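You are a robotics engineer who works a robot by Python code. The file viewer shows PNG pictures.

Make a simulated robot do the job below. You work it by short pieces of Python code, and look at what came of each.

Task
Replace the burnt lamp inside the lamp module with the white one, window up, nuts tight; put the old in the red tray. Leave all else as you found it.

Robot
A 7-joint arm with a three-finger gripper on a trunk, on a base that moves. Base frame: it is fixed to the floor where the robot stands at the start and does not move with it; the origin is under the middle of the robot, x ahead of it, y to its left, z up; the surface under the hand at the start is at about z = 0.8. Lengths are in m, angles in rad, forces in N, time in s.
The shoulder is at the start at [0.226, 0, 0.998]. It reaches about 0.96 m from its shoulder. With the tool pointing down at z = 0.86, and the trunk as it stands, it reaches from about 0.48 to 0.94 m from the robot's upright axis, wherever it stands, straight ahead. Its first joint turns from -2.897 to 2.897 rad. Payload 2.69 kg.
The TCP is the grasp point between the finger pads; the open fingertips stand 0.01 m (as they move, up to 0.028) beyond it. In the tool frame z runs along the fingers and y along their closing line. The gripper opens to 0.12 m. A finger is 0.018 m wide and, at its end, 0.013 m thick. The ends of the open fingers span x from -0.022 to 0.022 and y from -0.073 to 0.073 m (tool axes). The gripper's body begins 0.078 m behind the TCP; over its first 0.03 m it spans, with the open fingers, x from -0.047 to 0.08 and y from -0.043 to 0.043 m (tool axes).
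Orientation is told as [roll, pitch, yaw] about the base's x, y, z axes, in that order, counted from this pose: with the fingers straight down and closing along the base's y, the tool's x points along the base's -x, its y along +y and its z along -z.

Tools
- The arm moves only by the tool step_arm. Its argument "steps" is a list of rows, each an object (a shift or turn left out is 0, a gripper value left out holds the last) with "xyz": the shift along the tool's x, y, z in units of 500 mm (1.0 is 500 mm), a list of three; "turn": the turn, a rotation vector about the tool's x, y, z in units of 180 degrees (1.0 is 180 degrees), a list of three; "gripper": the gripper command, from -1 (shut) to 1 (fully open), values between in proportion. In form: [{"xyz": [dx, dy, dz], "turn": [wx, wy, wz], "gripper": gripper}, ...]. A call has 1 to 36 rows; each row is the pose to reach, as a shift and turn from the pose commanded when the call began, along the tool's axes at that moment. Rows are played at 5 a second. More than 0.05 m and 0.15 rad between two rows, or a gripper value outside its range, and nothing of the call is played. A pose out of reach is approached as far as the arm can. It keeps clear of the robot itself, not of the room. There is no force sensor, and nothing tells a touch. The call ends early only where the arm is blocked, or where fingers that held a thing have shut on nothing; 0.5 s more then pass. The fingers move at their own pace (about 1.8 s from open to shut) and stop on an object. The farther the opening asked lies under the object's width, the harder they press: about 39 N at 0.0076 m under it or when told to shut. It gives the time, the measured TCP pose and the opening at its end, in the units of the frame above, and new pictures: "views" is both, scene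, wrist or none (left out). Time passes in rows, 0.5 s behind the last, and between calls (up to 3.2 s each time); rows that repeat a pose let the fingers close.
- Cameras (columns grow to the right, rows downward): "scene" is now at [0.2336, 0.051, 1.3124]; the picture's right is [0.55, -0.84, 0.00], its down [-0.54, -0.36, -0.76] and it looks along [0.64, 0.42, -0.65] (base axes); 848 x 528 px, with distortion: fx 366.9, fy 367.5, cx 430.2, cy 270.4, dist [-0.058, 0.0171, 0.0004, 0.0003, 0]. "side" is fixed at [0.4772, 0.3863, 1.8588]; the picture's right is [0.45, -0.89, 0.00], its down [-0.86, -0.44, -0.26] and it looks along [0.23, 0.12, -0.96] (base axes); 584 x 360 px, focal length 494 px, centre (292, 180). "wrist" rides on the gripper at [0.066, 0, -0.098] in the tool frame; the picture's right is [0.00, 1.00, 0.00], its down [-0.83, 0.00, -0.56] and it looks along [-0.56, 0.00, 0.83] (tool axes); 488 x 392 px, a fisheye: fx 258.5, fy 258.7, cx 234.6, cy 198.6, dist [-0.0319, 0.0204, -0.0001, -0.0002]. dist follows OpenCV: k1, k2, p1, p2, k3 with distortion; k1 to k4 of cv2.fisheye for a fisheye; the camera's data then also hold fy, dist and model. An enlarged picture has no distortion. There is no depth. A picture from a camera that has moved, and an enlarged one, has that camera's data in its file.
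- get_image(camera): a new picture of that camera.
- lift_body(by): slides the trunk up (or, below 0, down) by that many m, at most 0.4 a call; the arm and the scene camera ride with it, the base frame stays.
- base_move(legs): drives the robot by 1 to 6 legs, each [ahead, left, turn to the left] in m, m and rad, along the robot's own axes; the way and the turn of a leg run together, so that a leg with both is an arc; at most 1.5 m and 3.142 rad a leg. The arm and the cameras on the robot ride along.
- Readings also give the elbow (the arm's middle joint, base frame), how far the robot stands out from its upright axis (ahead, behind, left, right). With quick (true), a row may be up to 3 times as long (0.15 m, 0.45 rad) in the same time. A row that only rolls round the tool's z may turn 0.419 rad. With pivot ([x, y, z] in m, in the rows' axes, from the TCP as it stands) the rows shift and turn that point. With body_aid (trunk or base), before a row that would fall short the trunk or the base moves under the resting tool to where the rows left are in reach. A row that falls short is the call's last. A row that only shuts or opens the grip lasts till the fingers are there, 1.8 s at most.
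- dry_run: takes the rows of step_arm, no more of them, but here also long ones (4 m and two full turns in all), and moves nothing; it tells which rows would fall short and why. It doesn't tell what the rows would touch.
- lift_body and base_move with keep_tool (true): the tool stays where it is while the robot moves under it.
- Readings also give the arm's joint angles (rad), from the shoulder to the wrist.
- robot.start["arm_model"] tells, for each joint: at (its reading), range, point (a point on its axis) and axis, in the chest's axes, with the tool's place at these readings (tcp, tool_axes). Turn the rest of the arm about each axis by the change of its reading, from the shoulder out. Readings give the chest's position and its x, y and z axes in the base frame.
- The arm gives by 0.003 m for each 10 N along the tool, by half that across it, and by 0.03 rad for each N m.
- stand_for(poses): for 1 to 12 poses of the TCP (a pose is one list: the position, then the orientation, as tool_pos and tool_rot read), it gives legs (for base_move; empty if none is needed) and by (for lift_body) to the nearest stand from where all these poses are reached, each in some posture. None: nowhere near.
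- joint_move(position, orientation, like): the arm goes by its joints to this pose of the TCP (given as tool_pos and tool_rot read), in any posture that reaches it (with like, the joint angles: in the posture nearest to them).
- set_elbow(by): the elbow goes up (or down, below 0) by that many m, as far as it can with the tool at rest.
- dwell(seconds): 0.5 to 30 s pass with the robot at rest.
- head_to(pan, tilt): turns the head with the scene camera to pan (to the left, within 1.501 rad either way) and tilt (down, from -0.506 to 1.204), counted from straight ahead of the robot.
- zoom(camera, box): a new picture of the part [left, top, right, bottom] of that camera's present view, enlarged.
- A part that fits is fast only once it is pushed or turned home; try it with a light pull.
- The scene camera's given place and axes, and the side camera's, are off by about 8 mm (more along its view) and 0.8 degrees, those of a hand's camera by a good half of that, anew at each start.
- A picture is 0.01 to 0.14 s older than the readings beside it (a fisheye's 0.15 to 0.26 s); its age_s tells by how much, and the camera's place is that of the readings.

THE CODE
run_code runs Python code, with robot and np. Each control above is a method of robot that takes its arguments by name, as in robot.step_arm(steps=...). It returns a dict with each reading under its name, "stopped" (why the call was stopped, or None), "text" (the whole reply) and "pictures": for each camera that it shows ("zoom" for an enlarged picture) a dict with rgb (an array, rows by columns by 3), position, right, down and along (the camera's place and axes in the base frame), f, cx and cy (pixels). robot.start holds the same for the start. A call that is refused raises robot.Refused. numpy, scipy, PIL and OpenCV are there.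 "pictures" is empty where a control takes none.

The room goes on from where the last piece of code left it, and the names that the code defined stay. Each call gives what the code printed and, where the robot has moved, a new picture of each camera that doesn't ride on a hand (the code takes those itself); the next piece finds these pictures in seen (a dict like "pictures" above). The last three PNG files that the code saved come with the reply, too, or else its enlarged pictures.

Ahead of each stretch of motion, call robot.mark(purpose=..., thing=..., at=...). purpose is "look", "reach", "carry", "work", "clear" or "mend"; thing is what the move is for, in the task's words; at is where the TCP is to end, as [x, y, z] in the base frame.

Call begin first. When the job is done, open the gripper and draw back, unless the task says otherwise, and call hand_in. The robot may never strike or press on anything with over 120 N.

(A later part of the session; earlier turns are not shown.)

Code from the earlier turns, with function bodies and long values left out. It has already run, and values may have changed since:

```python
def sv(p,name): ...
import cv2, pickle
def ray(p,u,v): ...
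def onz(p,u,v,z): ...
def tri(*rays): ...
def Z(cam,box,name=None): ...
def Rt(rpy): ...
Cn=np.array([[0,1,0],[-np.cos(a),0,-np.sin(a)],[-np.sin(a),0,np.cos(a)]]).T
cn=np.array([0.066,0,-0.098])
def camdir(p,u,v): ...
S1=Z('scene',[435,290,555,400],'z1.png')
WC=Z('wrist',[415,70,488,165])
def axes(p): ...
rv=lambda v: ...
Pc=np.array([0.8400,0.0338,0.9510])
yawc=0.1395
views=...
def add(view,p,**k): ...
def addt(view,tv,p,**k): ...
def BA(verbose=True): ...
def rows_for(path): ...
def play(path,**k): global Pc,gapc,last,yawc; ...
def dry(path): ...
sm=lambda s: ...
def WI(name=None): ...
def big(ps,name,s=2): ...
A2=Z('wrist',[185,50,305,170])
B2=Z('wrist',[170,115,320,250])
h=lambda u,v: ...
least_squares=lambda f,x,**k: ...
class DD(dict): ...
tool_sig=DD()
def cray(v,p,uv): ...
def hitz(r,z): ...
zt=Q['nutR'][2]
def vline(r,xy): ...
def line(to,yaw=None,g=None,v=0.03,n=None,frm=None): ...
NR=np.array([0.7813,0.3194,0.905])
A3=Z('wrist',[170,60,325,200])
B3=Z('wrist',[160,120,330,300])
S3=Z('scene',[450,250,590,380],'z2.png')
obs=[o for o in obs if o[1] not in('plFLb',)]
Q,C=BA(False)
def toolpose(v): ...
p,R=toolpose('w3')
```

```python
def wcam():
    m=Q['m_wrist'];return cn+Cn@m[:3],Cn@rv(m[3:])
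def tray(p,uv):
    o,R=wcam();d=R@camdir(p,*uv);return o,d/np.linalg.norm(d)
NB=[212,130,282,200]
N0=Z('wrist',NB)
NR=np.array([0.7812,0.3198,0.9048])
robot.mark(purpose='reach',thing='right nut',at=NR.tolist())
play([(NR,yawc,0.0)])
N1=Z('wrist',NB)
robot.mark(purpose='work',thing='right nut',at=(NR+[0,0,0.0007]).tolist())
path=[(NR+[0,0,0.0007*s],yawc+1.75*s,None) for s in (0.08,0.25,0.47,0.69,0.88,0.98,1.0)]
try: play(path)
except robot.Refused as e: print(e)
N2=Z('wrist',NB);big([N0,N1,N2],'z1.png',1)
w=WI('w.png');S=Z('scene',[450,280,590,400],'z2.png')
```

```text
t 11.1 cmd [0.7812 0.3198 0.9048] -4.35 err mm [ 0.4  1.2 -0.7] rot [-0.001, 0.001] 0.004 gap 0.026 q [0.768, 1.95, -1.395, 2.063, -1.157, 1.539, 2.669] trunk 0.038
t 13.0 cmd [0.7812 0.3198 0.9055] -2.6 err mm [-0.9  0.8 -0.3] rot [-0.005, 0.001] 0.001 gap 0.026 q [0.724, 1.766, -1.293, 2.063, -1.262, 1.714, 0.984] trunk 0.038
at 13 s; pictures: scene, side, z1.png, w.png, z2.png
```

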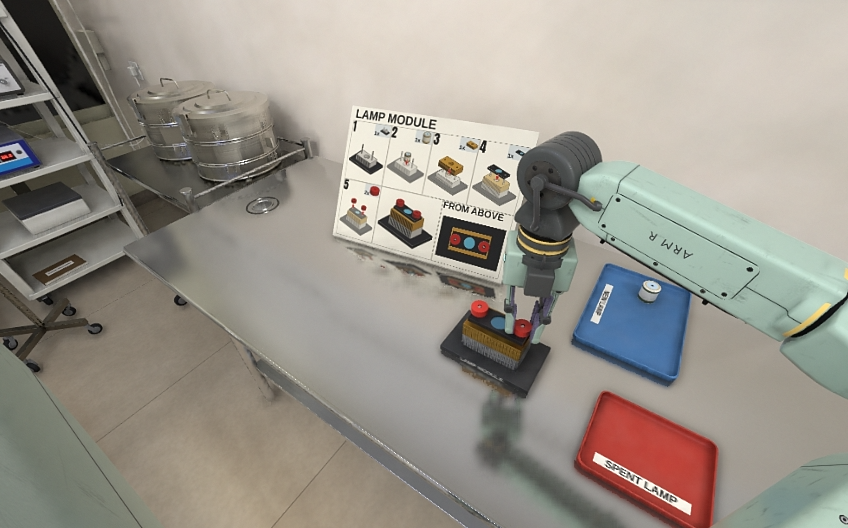

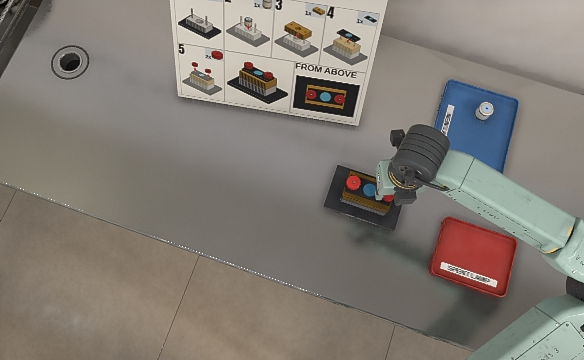

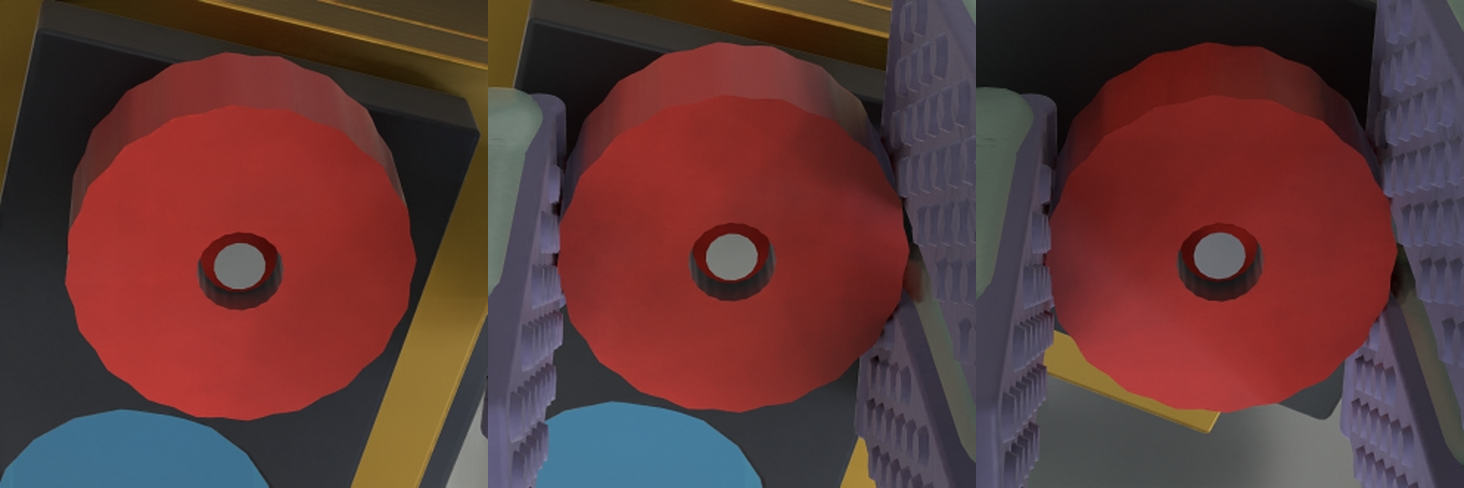

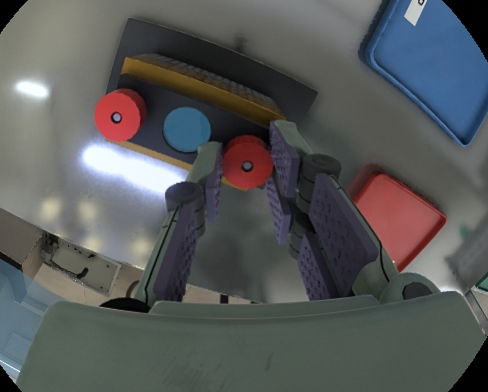

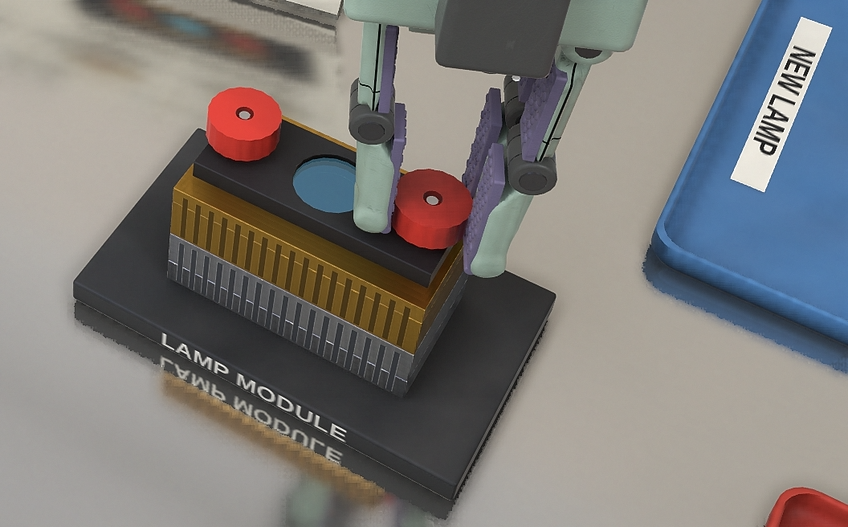

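```python
from scipy import ndimage as ndi
def nutmeas(p,dbg=False):
    im=p['rgb'].astype(float);r,g,b=im[...,0],im[...,1],im[...,2]
    red=(r>1.8*g)&(r>1.6*b)&(r>35)
    lab,n=ndi.label(red);k=np.argmax(np.bincount(lab.ravel())[1:])+1;m=ndi.binary_fill_holes(lab==k)
    ys,xs=np.nonzero(m);cx=(xs.min()+xs.max())/2;W=xs.max()-xs.min();cy=ys.max()-W*0.43
    rs=ndi.gaussian_filter(r,0.8)
    for it in range(2):
        pts=[]
        for a in np.linspace(0,2*np.pi,72,endpoint=False):
            t=np.arange(W*0.085,W*0.16,0.25);X=cx+t*np.cos(a);Y=cy+t*np.sin(a)*0.91
            v=ndi.map_coordinates(rs,[Y,X],order=3);i=np.argmax(np.gradient(v));pts.append((X[i],Y[i]))
        (cx,cy),ax,_=cv2.fitEllipse(np.array(pts,np.float32))
    yy,xx=np.mgrid[:im.shape[0],:im.shape[1]]
    ins=np.hypot(xx-cx,yy-cy)<W*0.11;gm=np.percentile(g[ins],95);st=ins&(g>gm*0.6)
    sy,sx=np.nonzero(st)
    return np.array([cx,cy]),np.array([sx.mean(),sy.mean()]),st.sum(),ax
for p in (N0,N1,N2):
    c,s,a,ax=nutmeas(p);o,d=tray(p,c);X=o+d*(0.0167-o[2])/d[2];Y=vline(tray(p,s),X);print(c,s,a,ax,X*1000,(Y-X)*1000)
def proj(v,p,X):
    o,R=C[v];q=R.T@(np.array(X)-o);return np.array([p['cx']+p['f']*q[0]/q[2],p['cy']+p['f']*q[1]/q[2]])
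for k in ['nutL','nutR','baseFL','baseFR','baseBR']: print(k,proj('sc1',S,Q[k]))
for y in (1.0,1.3,1.6):
    dry(line(Pc,y,n=12))
```

```text
[239.7842 270.6974] [239.1801 265.6259] 1855 (77.41972351074219, 85.85599517822266) [-0.6376  0.1546 16.7   ] [-0.0011 -0.0094  0.8668]
[243.6958 261.5167] [243.2529 256.5555] 1874 (78.12648010253906, 85.87588500976562) [ 0.1557  0.4302 16.7   ] [0.0005 0.0041 0.8503]
[243.6227 261.7627] [243.1363 255.2618] 1864 (78.11651611328125, 86.02373504638672) [ 0.1346  0.4253 16.7   ] [0.0016 0.0126 1.1141]
nutL [244.6498 112.2361]
nutR [432.5739 197.563 ]
baseFL [ 73.7222 280.9098]
baseFR [455.2891 483.7113]
baseBR [556.3722 291.8125]
every row is in reach
every row is in reach
would fall short: row 12 (row 12: joint 6, 7 at its end (1 is at the shoulder); short by 0.002 m and 0.122 rad; another posture of the arm reaches the last pose; with body_aid the robot looks for a place from which the rows are in reach)
at 13 s; pictures: scene, side
```

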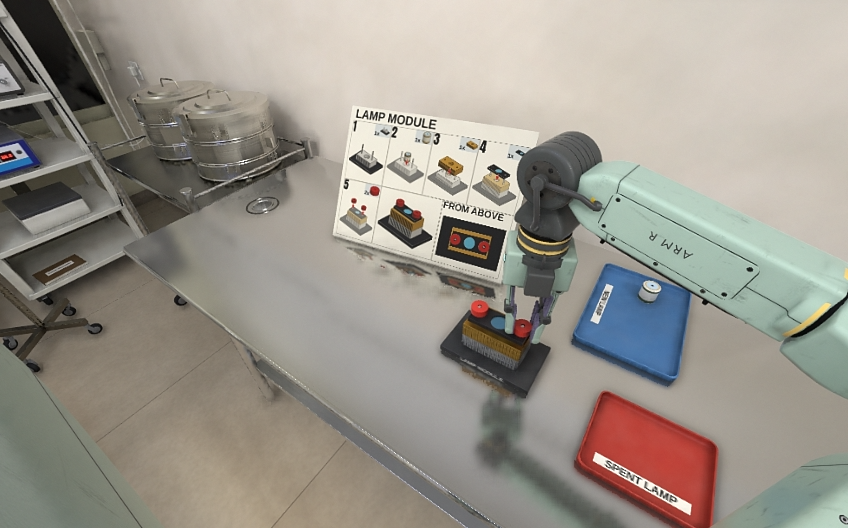

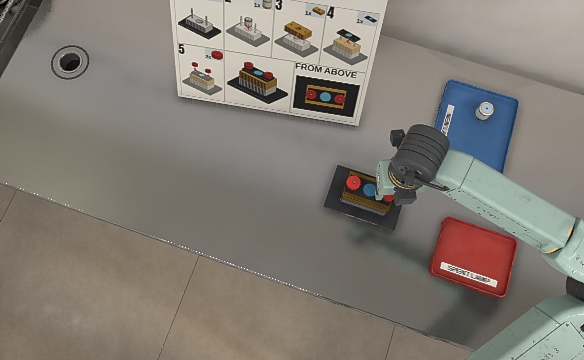

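```python
def prof(total,vmax=0.41):
    # eased profile, fractions
    n=int(np.ceil((abs(total)-vmax*(0.45+0.5+0.12))/vmax));n=max(n,0)
    w=np.array([0.45]+[1.0]*n+[0.5,0.12]);return np.cumsum(w)/w.sum()
def twist(y,dz=0,g=None,frm=None):
    p0,y0=(Pc,yawc) if frm is None else (np.array(frm[0]),frm[1])
    return [(p0+np.array([0,0,dz*s]),y0+(y-y0)*s,g) for s in prof(y-y0)]
def depth(zt=0.0167):
    p=Z('wrist',NB);c,s,a,ax=nutmeas(p);o,d=tray(p,c);X=o+d*(zt-o[2])/d[2];Y=vline(tray(p,s),X)
    print('hole',c,'dia',np.round(ax,1),'xy',np.round(X[:2]*1000,2),'stud',np.round((Y-X)*1000,2),'area',a);return p
robot.mark(purpose='work',thing='right nut',at=(NR+[0,0,0.0017]).tolist())
play(twist(1.1,0.001))
N3=depth();big([N2,N3],'z1.png',1)
```

```text
t 15.6 cmd [0.7812 0.3198 0.9065] 1.1 err mm [-0.1  0.9 -1. ] rot [-0.003, 0.003] -0.003 gap 0.026 q [0.721, 1.765, -1.288, 2.061, -1.267, 1.724, -2.707] trunk 0.038
hole [243.9721 261.6612] dia [78.1 86.1] xy [0.14 0.45] stud [-0.   -0.01  1.72] area 1854
at 16 s; pictures: scene, side, z1.png
```

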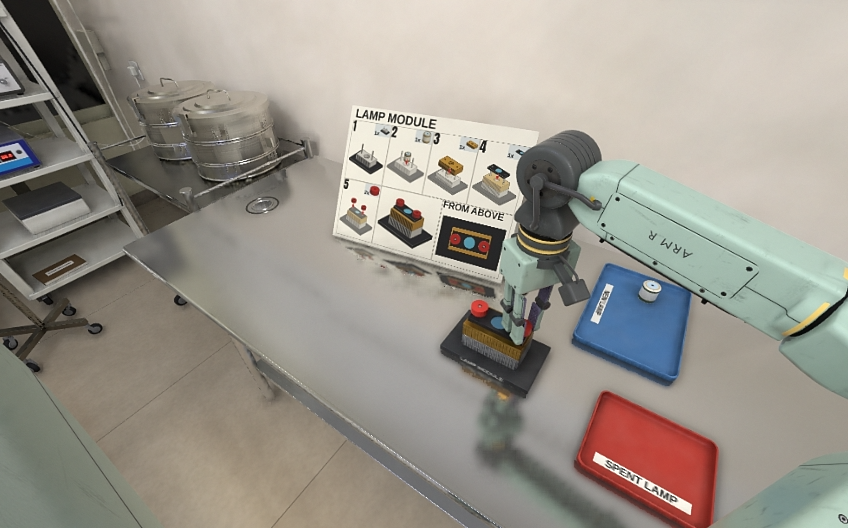

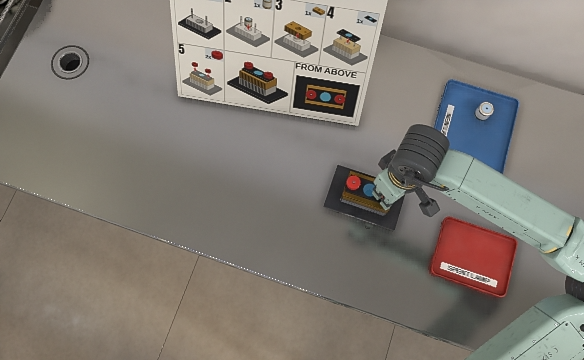

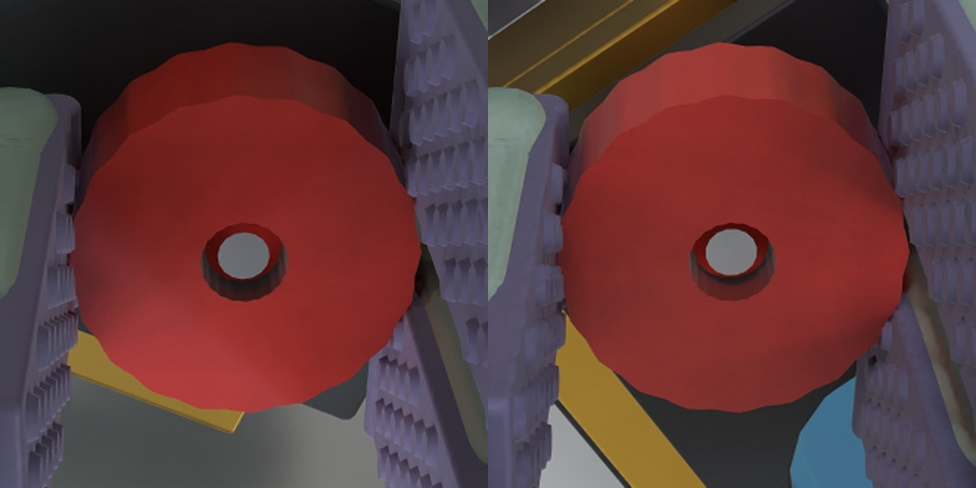

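```python
def studedge(p,zt=0.0167):
    c,s,a,ax=nutmeas(p);g=ndi.gaussian_filter(p['rgb'][...,1].astype(float),0.7)
    t=np.arange(-45,45,0.25);v=np.mean([ndi.map_coordinates(g,[c[1]+t,np.full_like(t,c[0]+k)],order=1) for k in range(-4,4)],0)
    i=np.argmin(np.gradient(v));o,d=tray(p,c);X=o+d*(zt-o[2])/d[2]
    Y=vline(tray(p,(c[0],c[1]+t[i])),X+[-0.002,0,0]);return (Y-X)[2]*1000
print([round(studedge(p),2) for p in (N0,N1,N2,N3)])
YA,YB=-4.35,1.15
def unscrew(N,rise,thing,ya,yb,pull=0.0015):
    z=N+[0,0,rise];dz=(yb-ya)/2/np.pi*0.001
    robot.mark(purpose='work',thing=thing,at=(z+[0,0,dz+pull]).tolist())
    p=[(Pc.copy(),yawc,0.038)]+twist(ya,z[2]-Pc[2],0.038)
    p+=[(z,ya,0.0)]+twist(yb,dz+pull,0.0,frm=(z,ya))
    play(p);q=depth();print('edge depth',round(studedge(q),2),'expected',round(0.86+(rise+dz)*1000,2))
    return rise+dz,q
rise,N4=unscrew(NR,0.00087,'right nut',YA,YB);big([N3,N4],'z1.png',1)
```

```text
[np.float64(0.8), np.float64(0.83), np.float64(1.04), np.float64(1.68)]
t 23.9 cmd [0.7812 0.3198 0.908 ] 1.15 err mm [ 0.3 -0.2 -1.1] rot [-0.004, 0.003] 0.003 gap 0.026 q [0.707, 1.724, -1.267, 2.061, -1.29, 1.765, -2.752] trunk 0.038
hole [239.8143 262.6957] dia [78.3 86.2] xy [0.05 0.13] stud [0.   0.02 2.56] area 1818
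edge depth 2.57 expected 2.61
at 24 s; pictures: scene, side, z1.png
```

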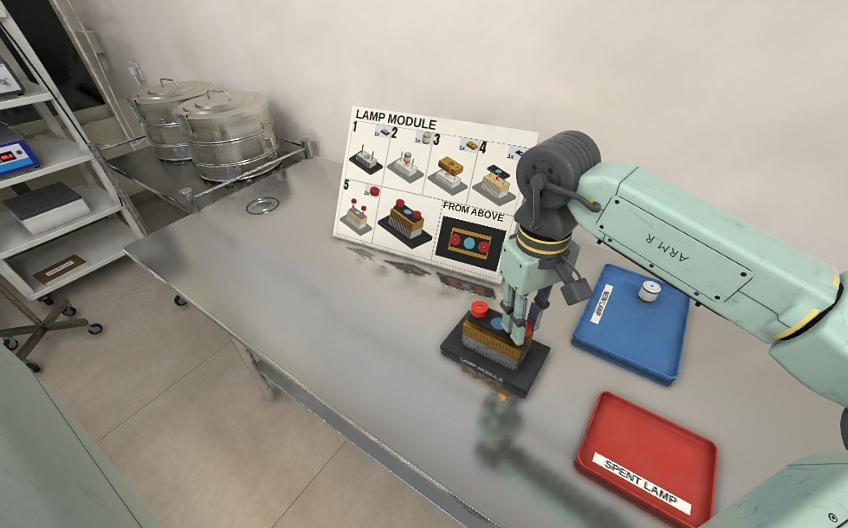

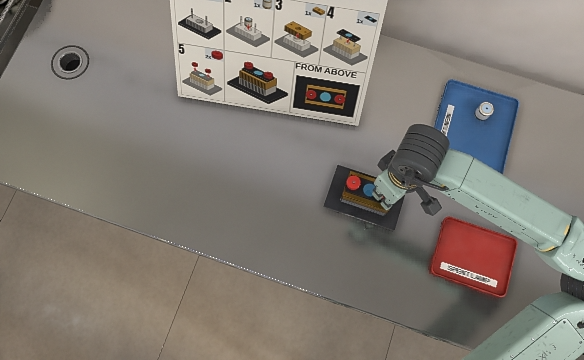

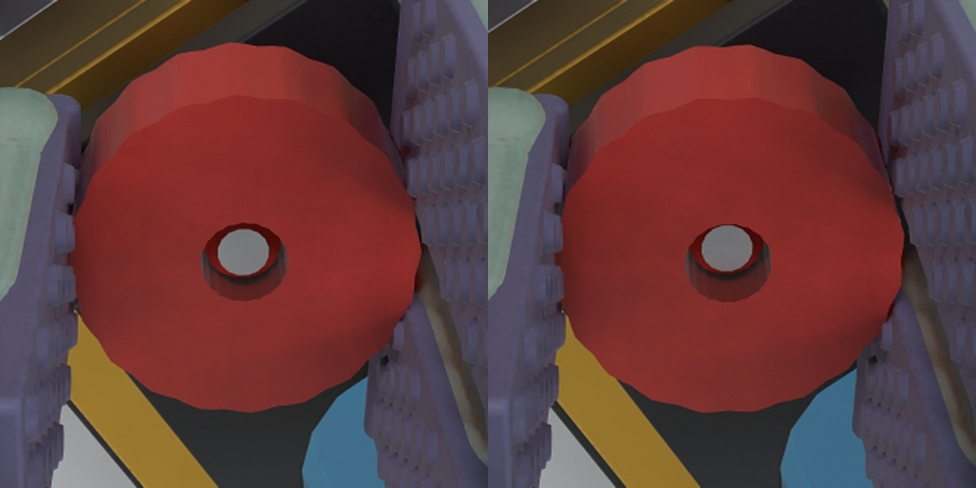

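```python
ims=[]
for i in range(3):
    rise,q=unscrew(NR,rise,'right nut',YA,YB);ims.append(q)
    if abs(studedge(q)-0.86-rise*1000)>0.35: break
big(ims,'z1.png',1);S=Z('scene',[450,280,590,400],'z2.png');print(rise)
```

```text
t 32.9 cmd [0.7812 0.3198 0.9089] 1.15 err mm [ 0.6 -0.2 -1.7] rot [-0.004, 0.004] -0.003 gap 0.026 q [0.71, 1.738, -1.272, 2.059, -1.279, 1.754, -2.751] trunk 0.038
hole [244.3309 263.8087] dia [78.6 86.7] xy [-0.04  0.49] stud [0.   0.02 3.25] area 1703
edge depth 3.47 expected 3.48
t 41.5 cmd [0.7812 0.3198 0.9098] 1.15 err mm [-0.1  0.  -1.5] rot [0.0, 0.002] 0.003 gap 0.0254 q [0.716, 1.751, -1.276, 2.058, -1.269, 1.74, -2.761] trunk 0.038
hole [241.0305 263.1761] dia [77.9 86.9] xy [0.01 0.23] stud [0.   0.02 3.79] area 1418
edge depth 4.39 expected 4.36
t 49.9 cmd [0.7812 0.3198 0.9107] 1.15 err mm [ 0.6  1.  -0.4] rot [0.0, 0.001] -0.001 gap 0.026 q [0.705, 1.724, -1.257, 2.054, -1.281, 1.773, -2.749] trunk 0.038
hole [243.9865 263.7927] dia [77.8 86.8] xy [-0.04  0.46] stud [-0.   -0.03 -0.63] area 3515
edge depth 7.32 expected 5.23
0.004371408748021698
at 50 s; pictures: scene, side, z1.png, z2.png
```

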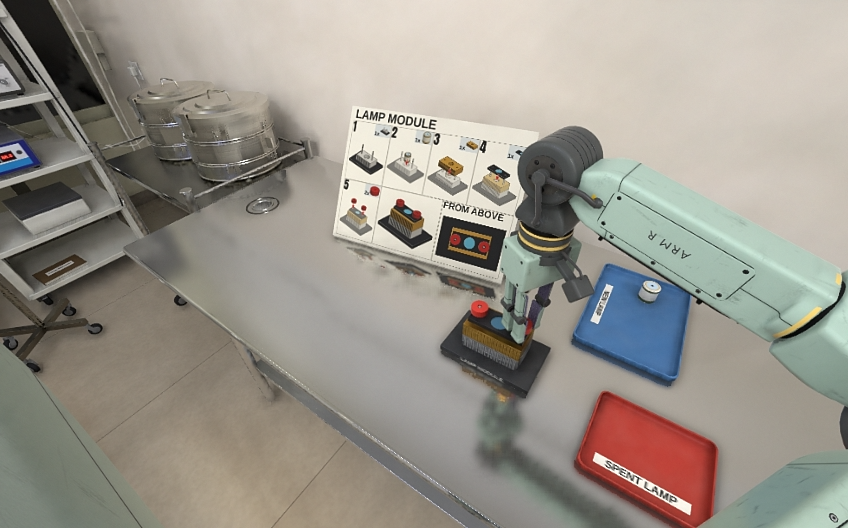

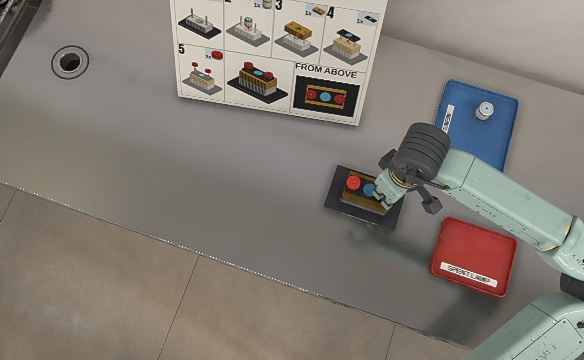

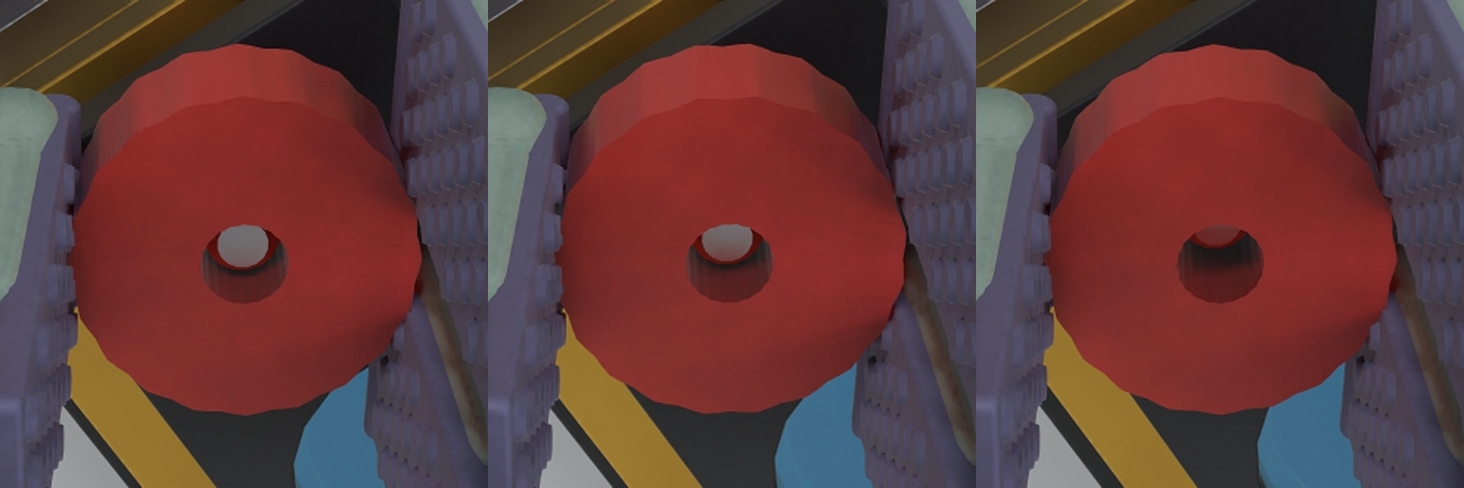

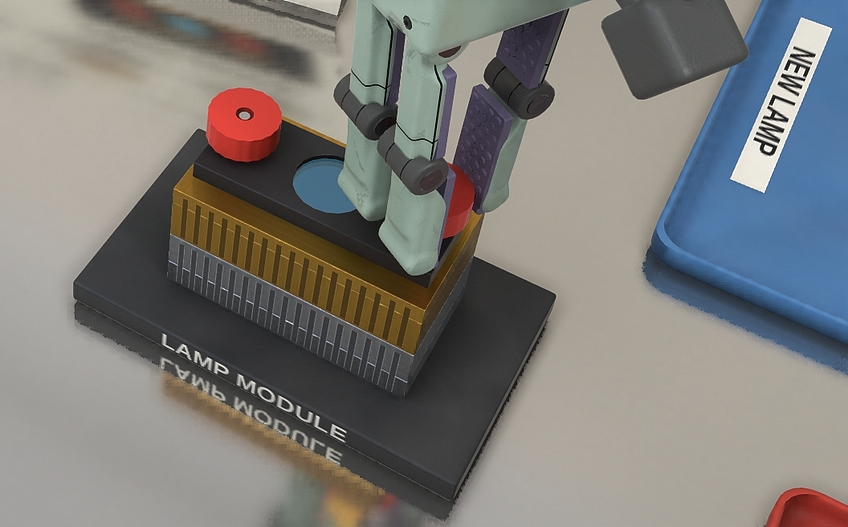

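```python
AN=0.135
def nt(n,t,z): return np.array([n*np.cos(.14)-t*np.sin(.14),n*np.sin(.14)+t*np.cos(.14),z])
def hop(to,yaw,ztop,g=None,r=0.025,v0=0.008,v1=0.004,vmax=0.045,acc=0.012,frm=None,zc0=None,zc1=None):
    """up, across, down with rounded corners; turn is made between heights zc0 and zc1"""
    p0,y0=(Pc.copy(),yawc) if frm is None else (np.array(frm[0],float),frm[1])
    p1=np.array(to,float);a=np.array([*p0[:2],max(ztop,p0[2])]);b=np.array([*p1[:2],max(ztop,p1[2])])
    L=np.linalg.norm(b-a);u=(b-a)/L;ez=np.array([0,0,1.])
    r0=min(r,a[2]-p0[2]);r1=min(r,b[2]-p1[2]);rh=min(2*r,L/2)
    T=np.linspace(0,1,60)[:,None]
    bz=lambda A,B,C_:(1-T)**2*A+2*T*(1-T)*B+T**2*C_
    ln=lambda A,B:A+(B-A)*T
    pts=np.vstack([ln(p0,a-r0*ez),bz(a-r0*ez,a,a+rh*u),ln(a+rh*u,b-rh*u),bz(b-rh*u,b,b-r1*ez),ln(b-r1*ez,p1)])
    s=np.r_[0,np.cumsum(np.linalg.norm(np.diff(pts,axis=0),axis=1)+1e-9)]
    sa,sb=s[59],s[240]
    f=np.clip((s-sa)/(sb-sa),0,1);ys=y0+(yaw-y0)*f
    v=np.full_like(s,vmax);dy=abs(yaw-y0)/(sb-sa)
    if dy>0: v[59:241]=min(vmax,0.147/dy)
    v[0]=min(v[0],v0);v[-1]=min(v[-1],v1*0.25)
    for i in range(1,len(s)): v[i]=min(v[i],np.sqrt(v[i-1]**2+2*(acc if i>59 else acc/3)*(s[i]-s[i-1])))
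    for i in range(len(s)-2,-1,-1): v[i]=min(v[i],np.sqrt(v[i+1]**2+2*(acc if i<240 else acc/3)*(s[i+1]-s[i])))
    t=np.r_[0,np.cumsum(np.diff(s)/((v[1:]+v[:-1])/2))];n=int(np.ceil(t[-1]));tt=np.linspace(0,t[-1],n+1)[1:]
    return [(np.array([np.interp(x,t,pts[:,k]) for k in range(3)]),float(np.interp(x,t,ys)),g) for x in tt]
TR=nt(0.705,0.25,0.8338);TL=nt(0.705,0.325,0.8338)
p=hop(TR,-1.5,0.955);print(len(p));print(np.array([[*a,b] for a,b,_ in p]));dry(p)
```

```text
28
[[ 0.7812  0.3198  0.9203  1.15  ]
 [ 0.7812  0.3198  0.931   1.1312]
 [ 0.7795  0.3202  0.9386  0.9893]
 [ 0.7749  0.3212  0.9447  0.8474]
 [ 0.7686  0.3226  0.949   0.7054]
 [ 0.7615  0.3242  0.9517  0.5635]
 [ 0.7541  0.3258  0.9534  0.4216]
 [ 0.7465  0.3275  0.9544  0.2796]
 [ 0.7389  0.3292  0.9549  0.1377]
 [ 0.7313  0.3308  0.955  -0.0042]
 [ 0.7238  0.3325  0.955  -0.1462]
 [ 0.7162  0.3342  0.955  -0.2881]
 [ 0.7086  0.3359  0.955  -0.43  ]
 [ 0.701   0.3376  0.9546 -0.572 ]
 [ 0.6934  0.3392  0.9539 -0.7139]
 [ 0.6859  0.3409  0.9525 -0.8558]
 [ 0.6787  0.3425  0.9502 -0.9978]
 [ 0.6719  0.344   0.9467 -1.1397]
 [ 0.6665  0.3452  0.9413 -1.2816]
 [ 0.6636  0.3458  0.9342 -1.4236]
 [ 0.6632  0.3459  0.9252 -1.5   ]
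 [ 0.6632  0.3459  0.9067 -1.5   ]
 [ 0.6632  0.3459  0.8852 -1.5   ]
 [ 0.6632  0.3459  0.8675 -1.5   ]
 [ 0.6632  0.3459  0.8535 -1.5   ]
 [ 0.6632  0.3459  0.8432 -1.5   ]
 [ 0.6632  0.3459  0.8367 -1.5   ]
 [ 0.6632  0.3459  0.8338 -1.5   ]]
every row is in reach
at 50 s; pictures: scene, side
```

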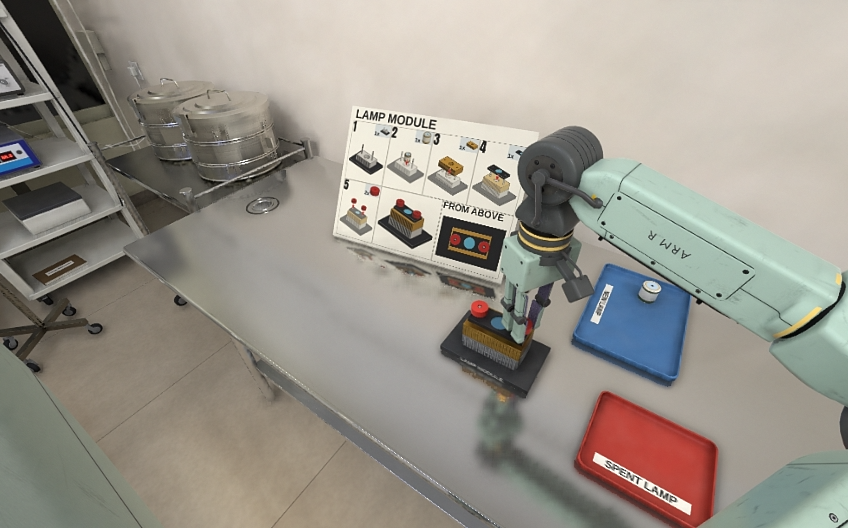

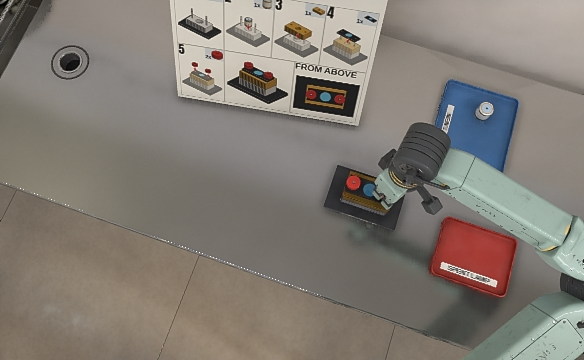

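```python
MB=[450,280,590,400];Sref=S
def modshift():
    q=Z('scene',MB);a=cv2.cvtColor(Sref['rgb'],cv2.COLOR_RGB2GRAY)[325:450,150:355];b=cv2.cvtColor(q['rgb'],cv2.COLOR_RGB2GRAY)[295:480,120:385]
    m=cv2.matchTemplate(b,a,cv2.TM_CCOEFF_NORMED);_,v,_,l=cv2.minMaxLoc(m);print('module shift px',l[0]-30,l[1]-30,round(v,2));return np.hypot(l[0]-30,l[1]-30),q
robot.mark(purpose='carry',thing='right nut',at=TR.tolist())
play(line(Pc+[0,0,0.012],n=2))
d,q=modshift()
if d<3:
    play(hop(TR,-1.5,0.95,r=0.022))
    w=WI('w.png');N=Z('wrist',NB);sv(N,'z1.png');print(nutmeas(N))
    S=Z('scene',[380,290,560,450],'z2.png')
```

```text
t 50.7 cmd [0.7812 0.3198 0.9227] 1.15 err mm [0.2 0.7 0.1] rot [-0.002, 0.001] 0.001 gap 0.026 q [0.702, 1.74, -1.234, 2.04, -1.26, 1.787, -2.751] trunk 0.038
module shift px 0 0 1.0
t 56.4 cmd [0.6632 0.3459 0.8338] -1.5 err mm [ 0.8  0.1 -0.1] rot [0.001, 0.0] 0.001 gap 0.026 q [0.649, 1.848, -1.447, 2.386, -1.293, 1.454, 0.236] trunk 0.038
(array([243.9743, 263.8743]), array([246.2638, 262.1081]), np.int64(4303), (77.77635192871094, 86.69172668457031))
at 56 s; pictures: scene, side, w.png, z1.png, z2.png
```

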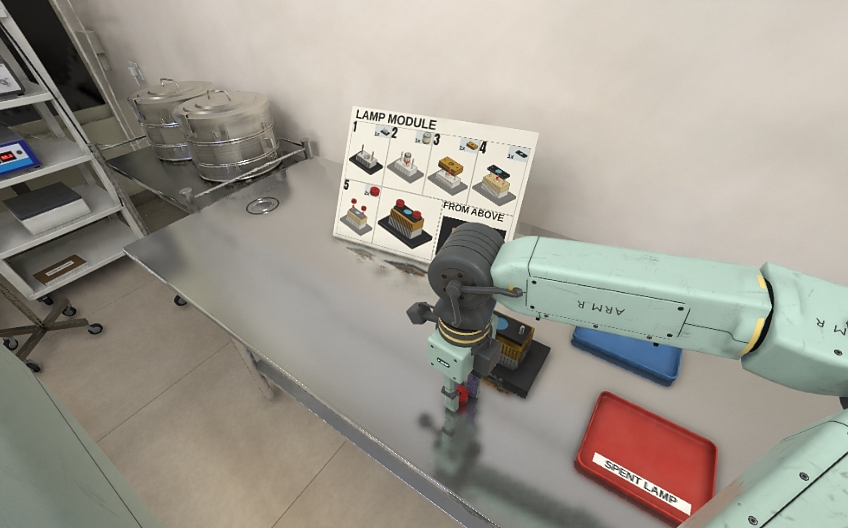

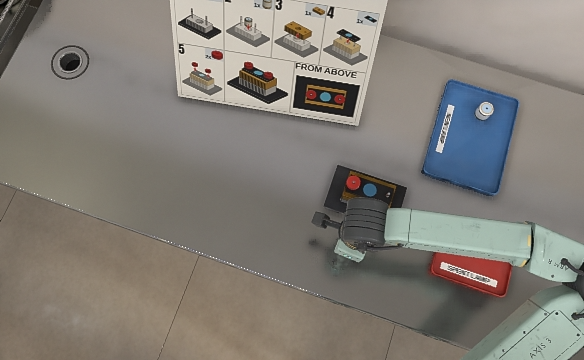

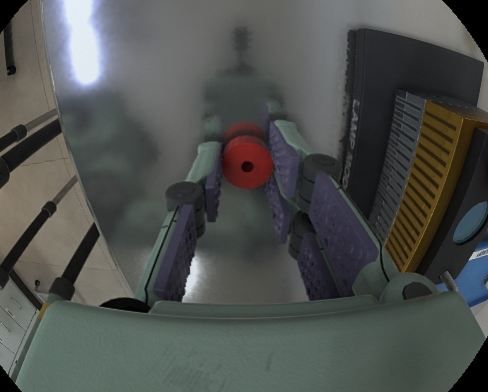

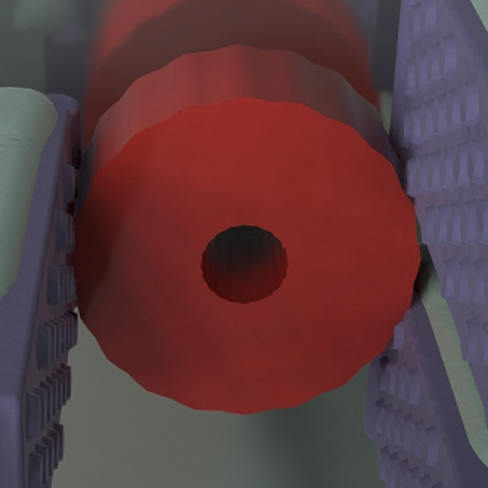

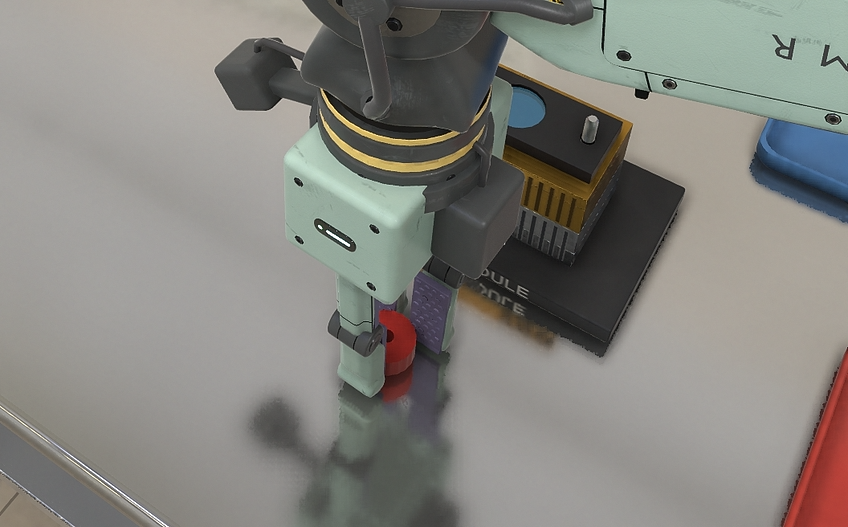

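```python
robot.mark(purpose='clear',thing='right nut',at=TR.tolist())
play([(Pc.copy(),yawc,0.044)])
N=depth()
NL=np.array([0.7716,0.3929,0.9048])
p=hop(NL,-4.25,0.955,r=0.022);print(len(p));dry(p)
robot.mark(purpose='reach',thing='left nut',at=NL.tolist())
play(p)
L0=depth();big([N,L0],'z1.png',1)
views['w4']=('wrist',Pc.copy(),Rt([0,0,yawc]))
A4=Z('wrist',[170,0,350,130]);B4=Z('wrist',[180,90,320,210]);big([A4,B4],'z2.png')
for y in (1.3,1.45,1.6):
    dry(line(Pc,y,n=15))
```

```text
t 57.1 cmd [0.6632 0.3459 0.8338] -1.5 err mm [ 0.8  0.3 -0.2] rot [0.001, 0.0] 0.001 gap 0.0437 q [0.649, 1.848, -1.447, 2.386, -1.293, 1.454, 0.236] trunk 0.038
hole [246.0813 249.3995] dia [76.9 85.4] xy [1.19 0.58] stud [0.02 0.17 0.18] area 4221
29
every row is in reach
t 63.2 cmd [0.7716 0.3929 0.9048] -4.25 err mm [0.6 0.8 0.6] rot [0.002, 0.0] -0.001 gap 0.0437 q [0.546, 1.957, -1.442, 1.957, -1.166, 1.539, 2.681] trunk 0.038
hole [247.022  254.4359] dia [77.3 85.8] xy [0.76 0.67] stud [-0.   -0.    0.85] area 1837
every row is in reach
every row is in reach
every row is in reach
at 63 s; pictures: scene, side, z1.png, z2.png
```

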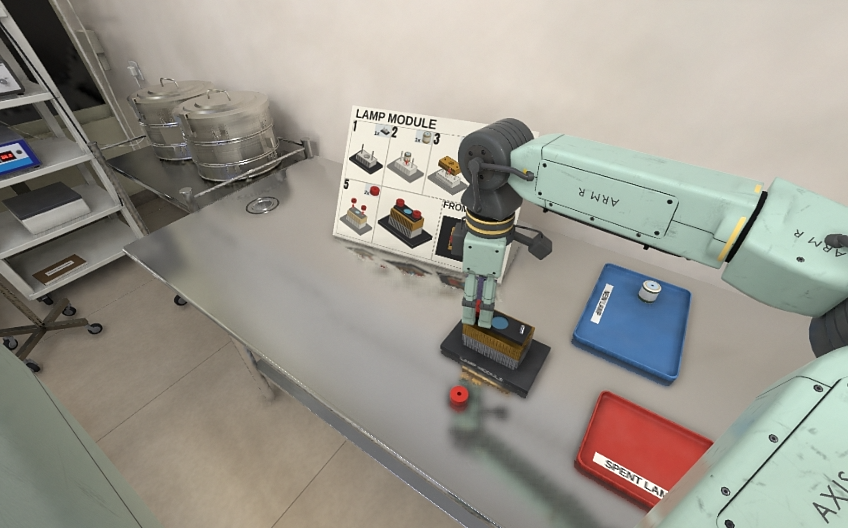

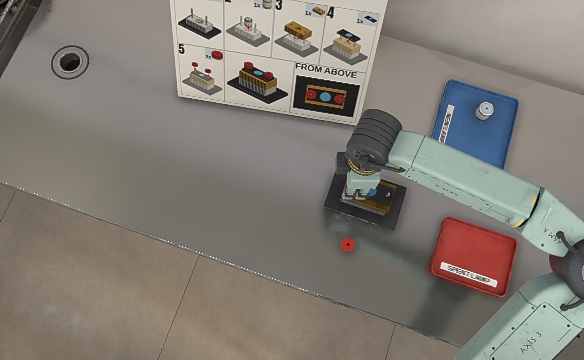

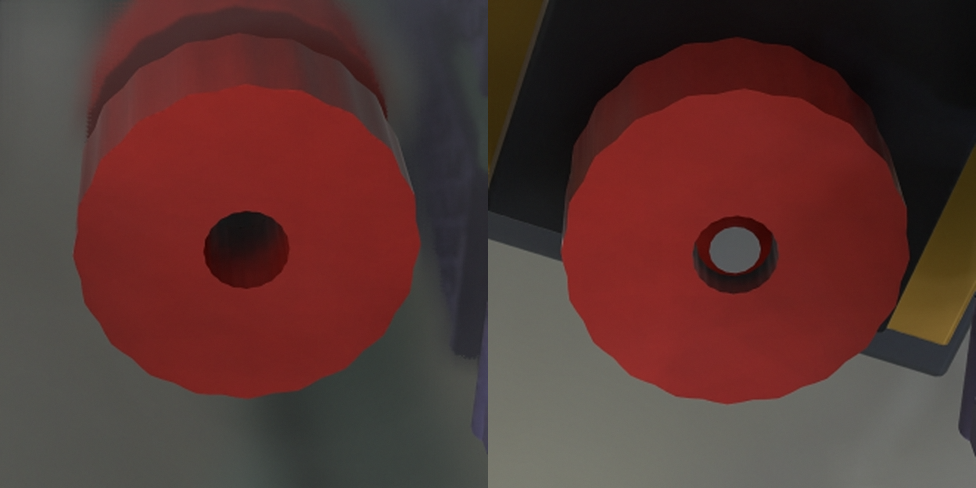

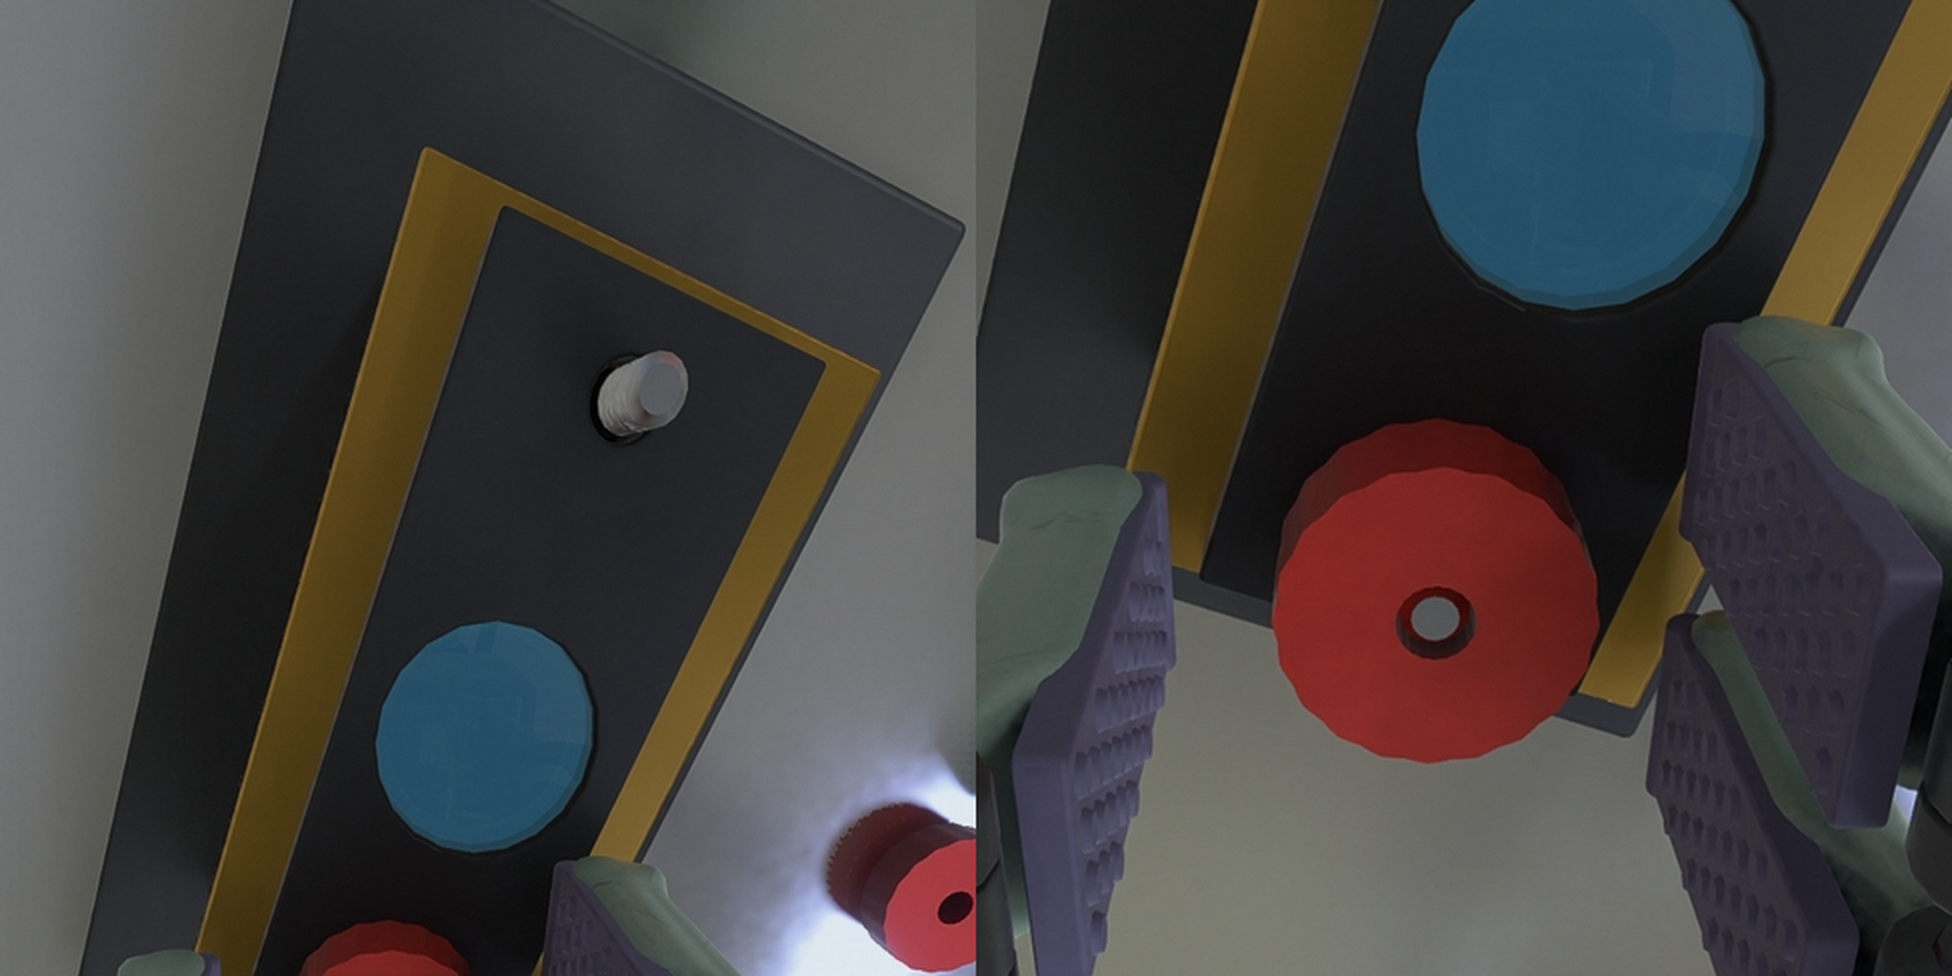

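```python
NL=np.array([0.7715,0.3924,0.9048]);YAL,YBL=-4.25,1.35
TR[2]=0.8315;TL[2]=0.8316
dz=(YBL-YAL)/2/np.pi*0.001
robot.mark(purpose='work',thing='left nut',at=(NL+[0,0,dz]).tolist())
play([(NL,YAL,0.0)])
play(twist(YBL,dz+0.0003,0.0));q=depth();print(studedge(q));rise=dz;ims=[q];modshift()
if abs(studedge(q)-0.86-rise*1000)<0.35:
  for i in range(4):
    rise,q=unscrew(NL,rise,'left nut',YAL,YBL,pull=0.0005 if i<2 else 0.0015);ims.append(q)
    if abs(studedge(q)-0.86-rise*1000)>0.35: break
big(ims[-3:],'z1.png',1);d,q=modshift();sv(q,'z2.png');print(rise)
```

```text
t 64.2 cmd [0.7715 0.3924 0.9048] -4.25 err mm [0.4 1.2 0.6] rot [0.002, 0.0] -0.001 gap 0.0259 q [0.546, 1.957, -1.442, 1.958, -1.166, 1.539, 2.681] trunk 0.038
t 67.7 cmd [0.7715 0.3924 0.906 ] 1.35 err mm [ 0.3  0.3 -0.1] rot [0.003, 0.0] -0.005 gap 0.0259 q [0.492, 1.705, -1.281, 1.957, -1.328, 1.782, -2.838] trunk 0.038
hole [245.0553 265.5195] dia [78.3 85.3] xy [-0.19  0.55] stud [-0.01 -0.07  1.71] area 1860
1.7027268292451603
module shift px 0 -1 0.95
t 76.8 cmd [0.7715 0.3924 0.9071] 1.35 err mm [ 0.   0.1 -0.8] rot [0.001, 0.004] 0.002 gap 0.0259 q [0.497, 1.73, -1.295, 1.958, -1.314, 1.765, -2.847] trunk 0.038
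hole [241.3474 271.6025] dia [78.9 85.4] xy [-0.72  0.28] stud [-0.01 -0.05  2.6 ] area 1841
edge depth 2.53 expected 2.64
t 85.4 cmd [0.7715 0.3924 0.908 ] 1.35 err mm [-1.4 -0.2  0.5] rot [-0.001, 0.004] 0.002 gap 0.0259 q [0.504, 1.754, -1.306, 1.957, -1.297, 1.745, -2.854] trunk 0.038
hole [241.1962 268.7699] dia [77.7 85.1] xy [-0.47  0.26] stud [-0.   -0.01  3.28] area 1673
edge depth 3.4 expected 3.53
t 93.7 cmd [0.7715 0.3924 0.9099] 1.35 err mm [-1.3  0.6 -0.7] rot [-0.001, 0.002] 0.002 gap 0.0259 q [0.494, 1.724, -1.281, 1.957, -1.314, 1.778, -2.845] trunk 0.038
hole [242.9411 266.9718] dia [77.  85.3] xy [-0.31  0.39] stud [-0.   -0.01  3.88] area 1415
edge depth 4.32 expected 4.43
t 102.3 cmd [0.7715 0.3924 0.9108] 1.35 err mm [ 0.4 -0.3  1.4] rot [0.002, 0.002] -0.002 gap 0.0265 q [0.497, 1.74, -1.288, 1.953, -1.302, 1.766, -2.843] trunk 0.038
hole [238.4584 266.4221] dia [76.6 85.6] xy [-0.27  0.04] stud [-0.03 -0.29  4.24] area 885
edge depth 6.72 expected 5.32
module shift px 0 0 0.95
0.004456338406573069
at 102 s; pictures: scene, side, z1.png, z2.png
```

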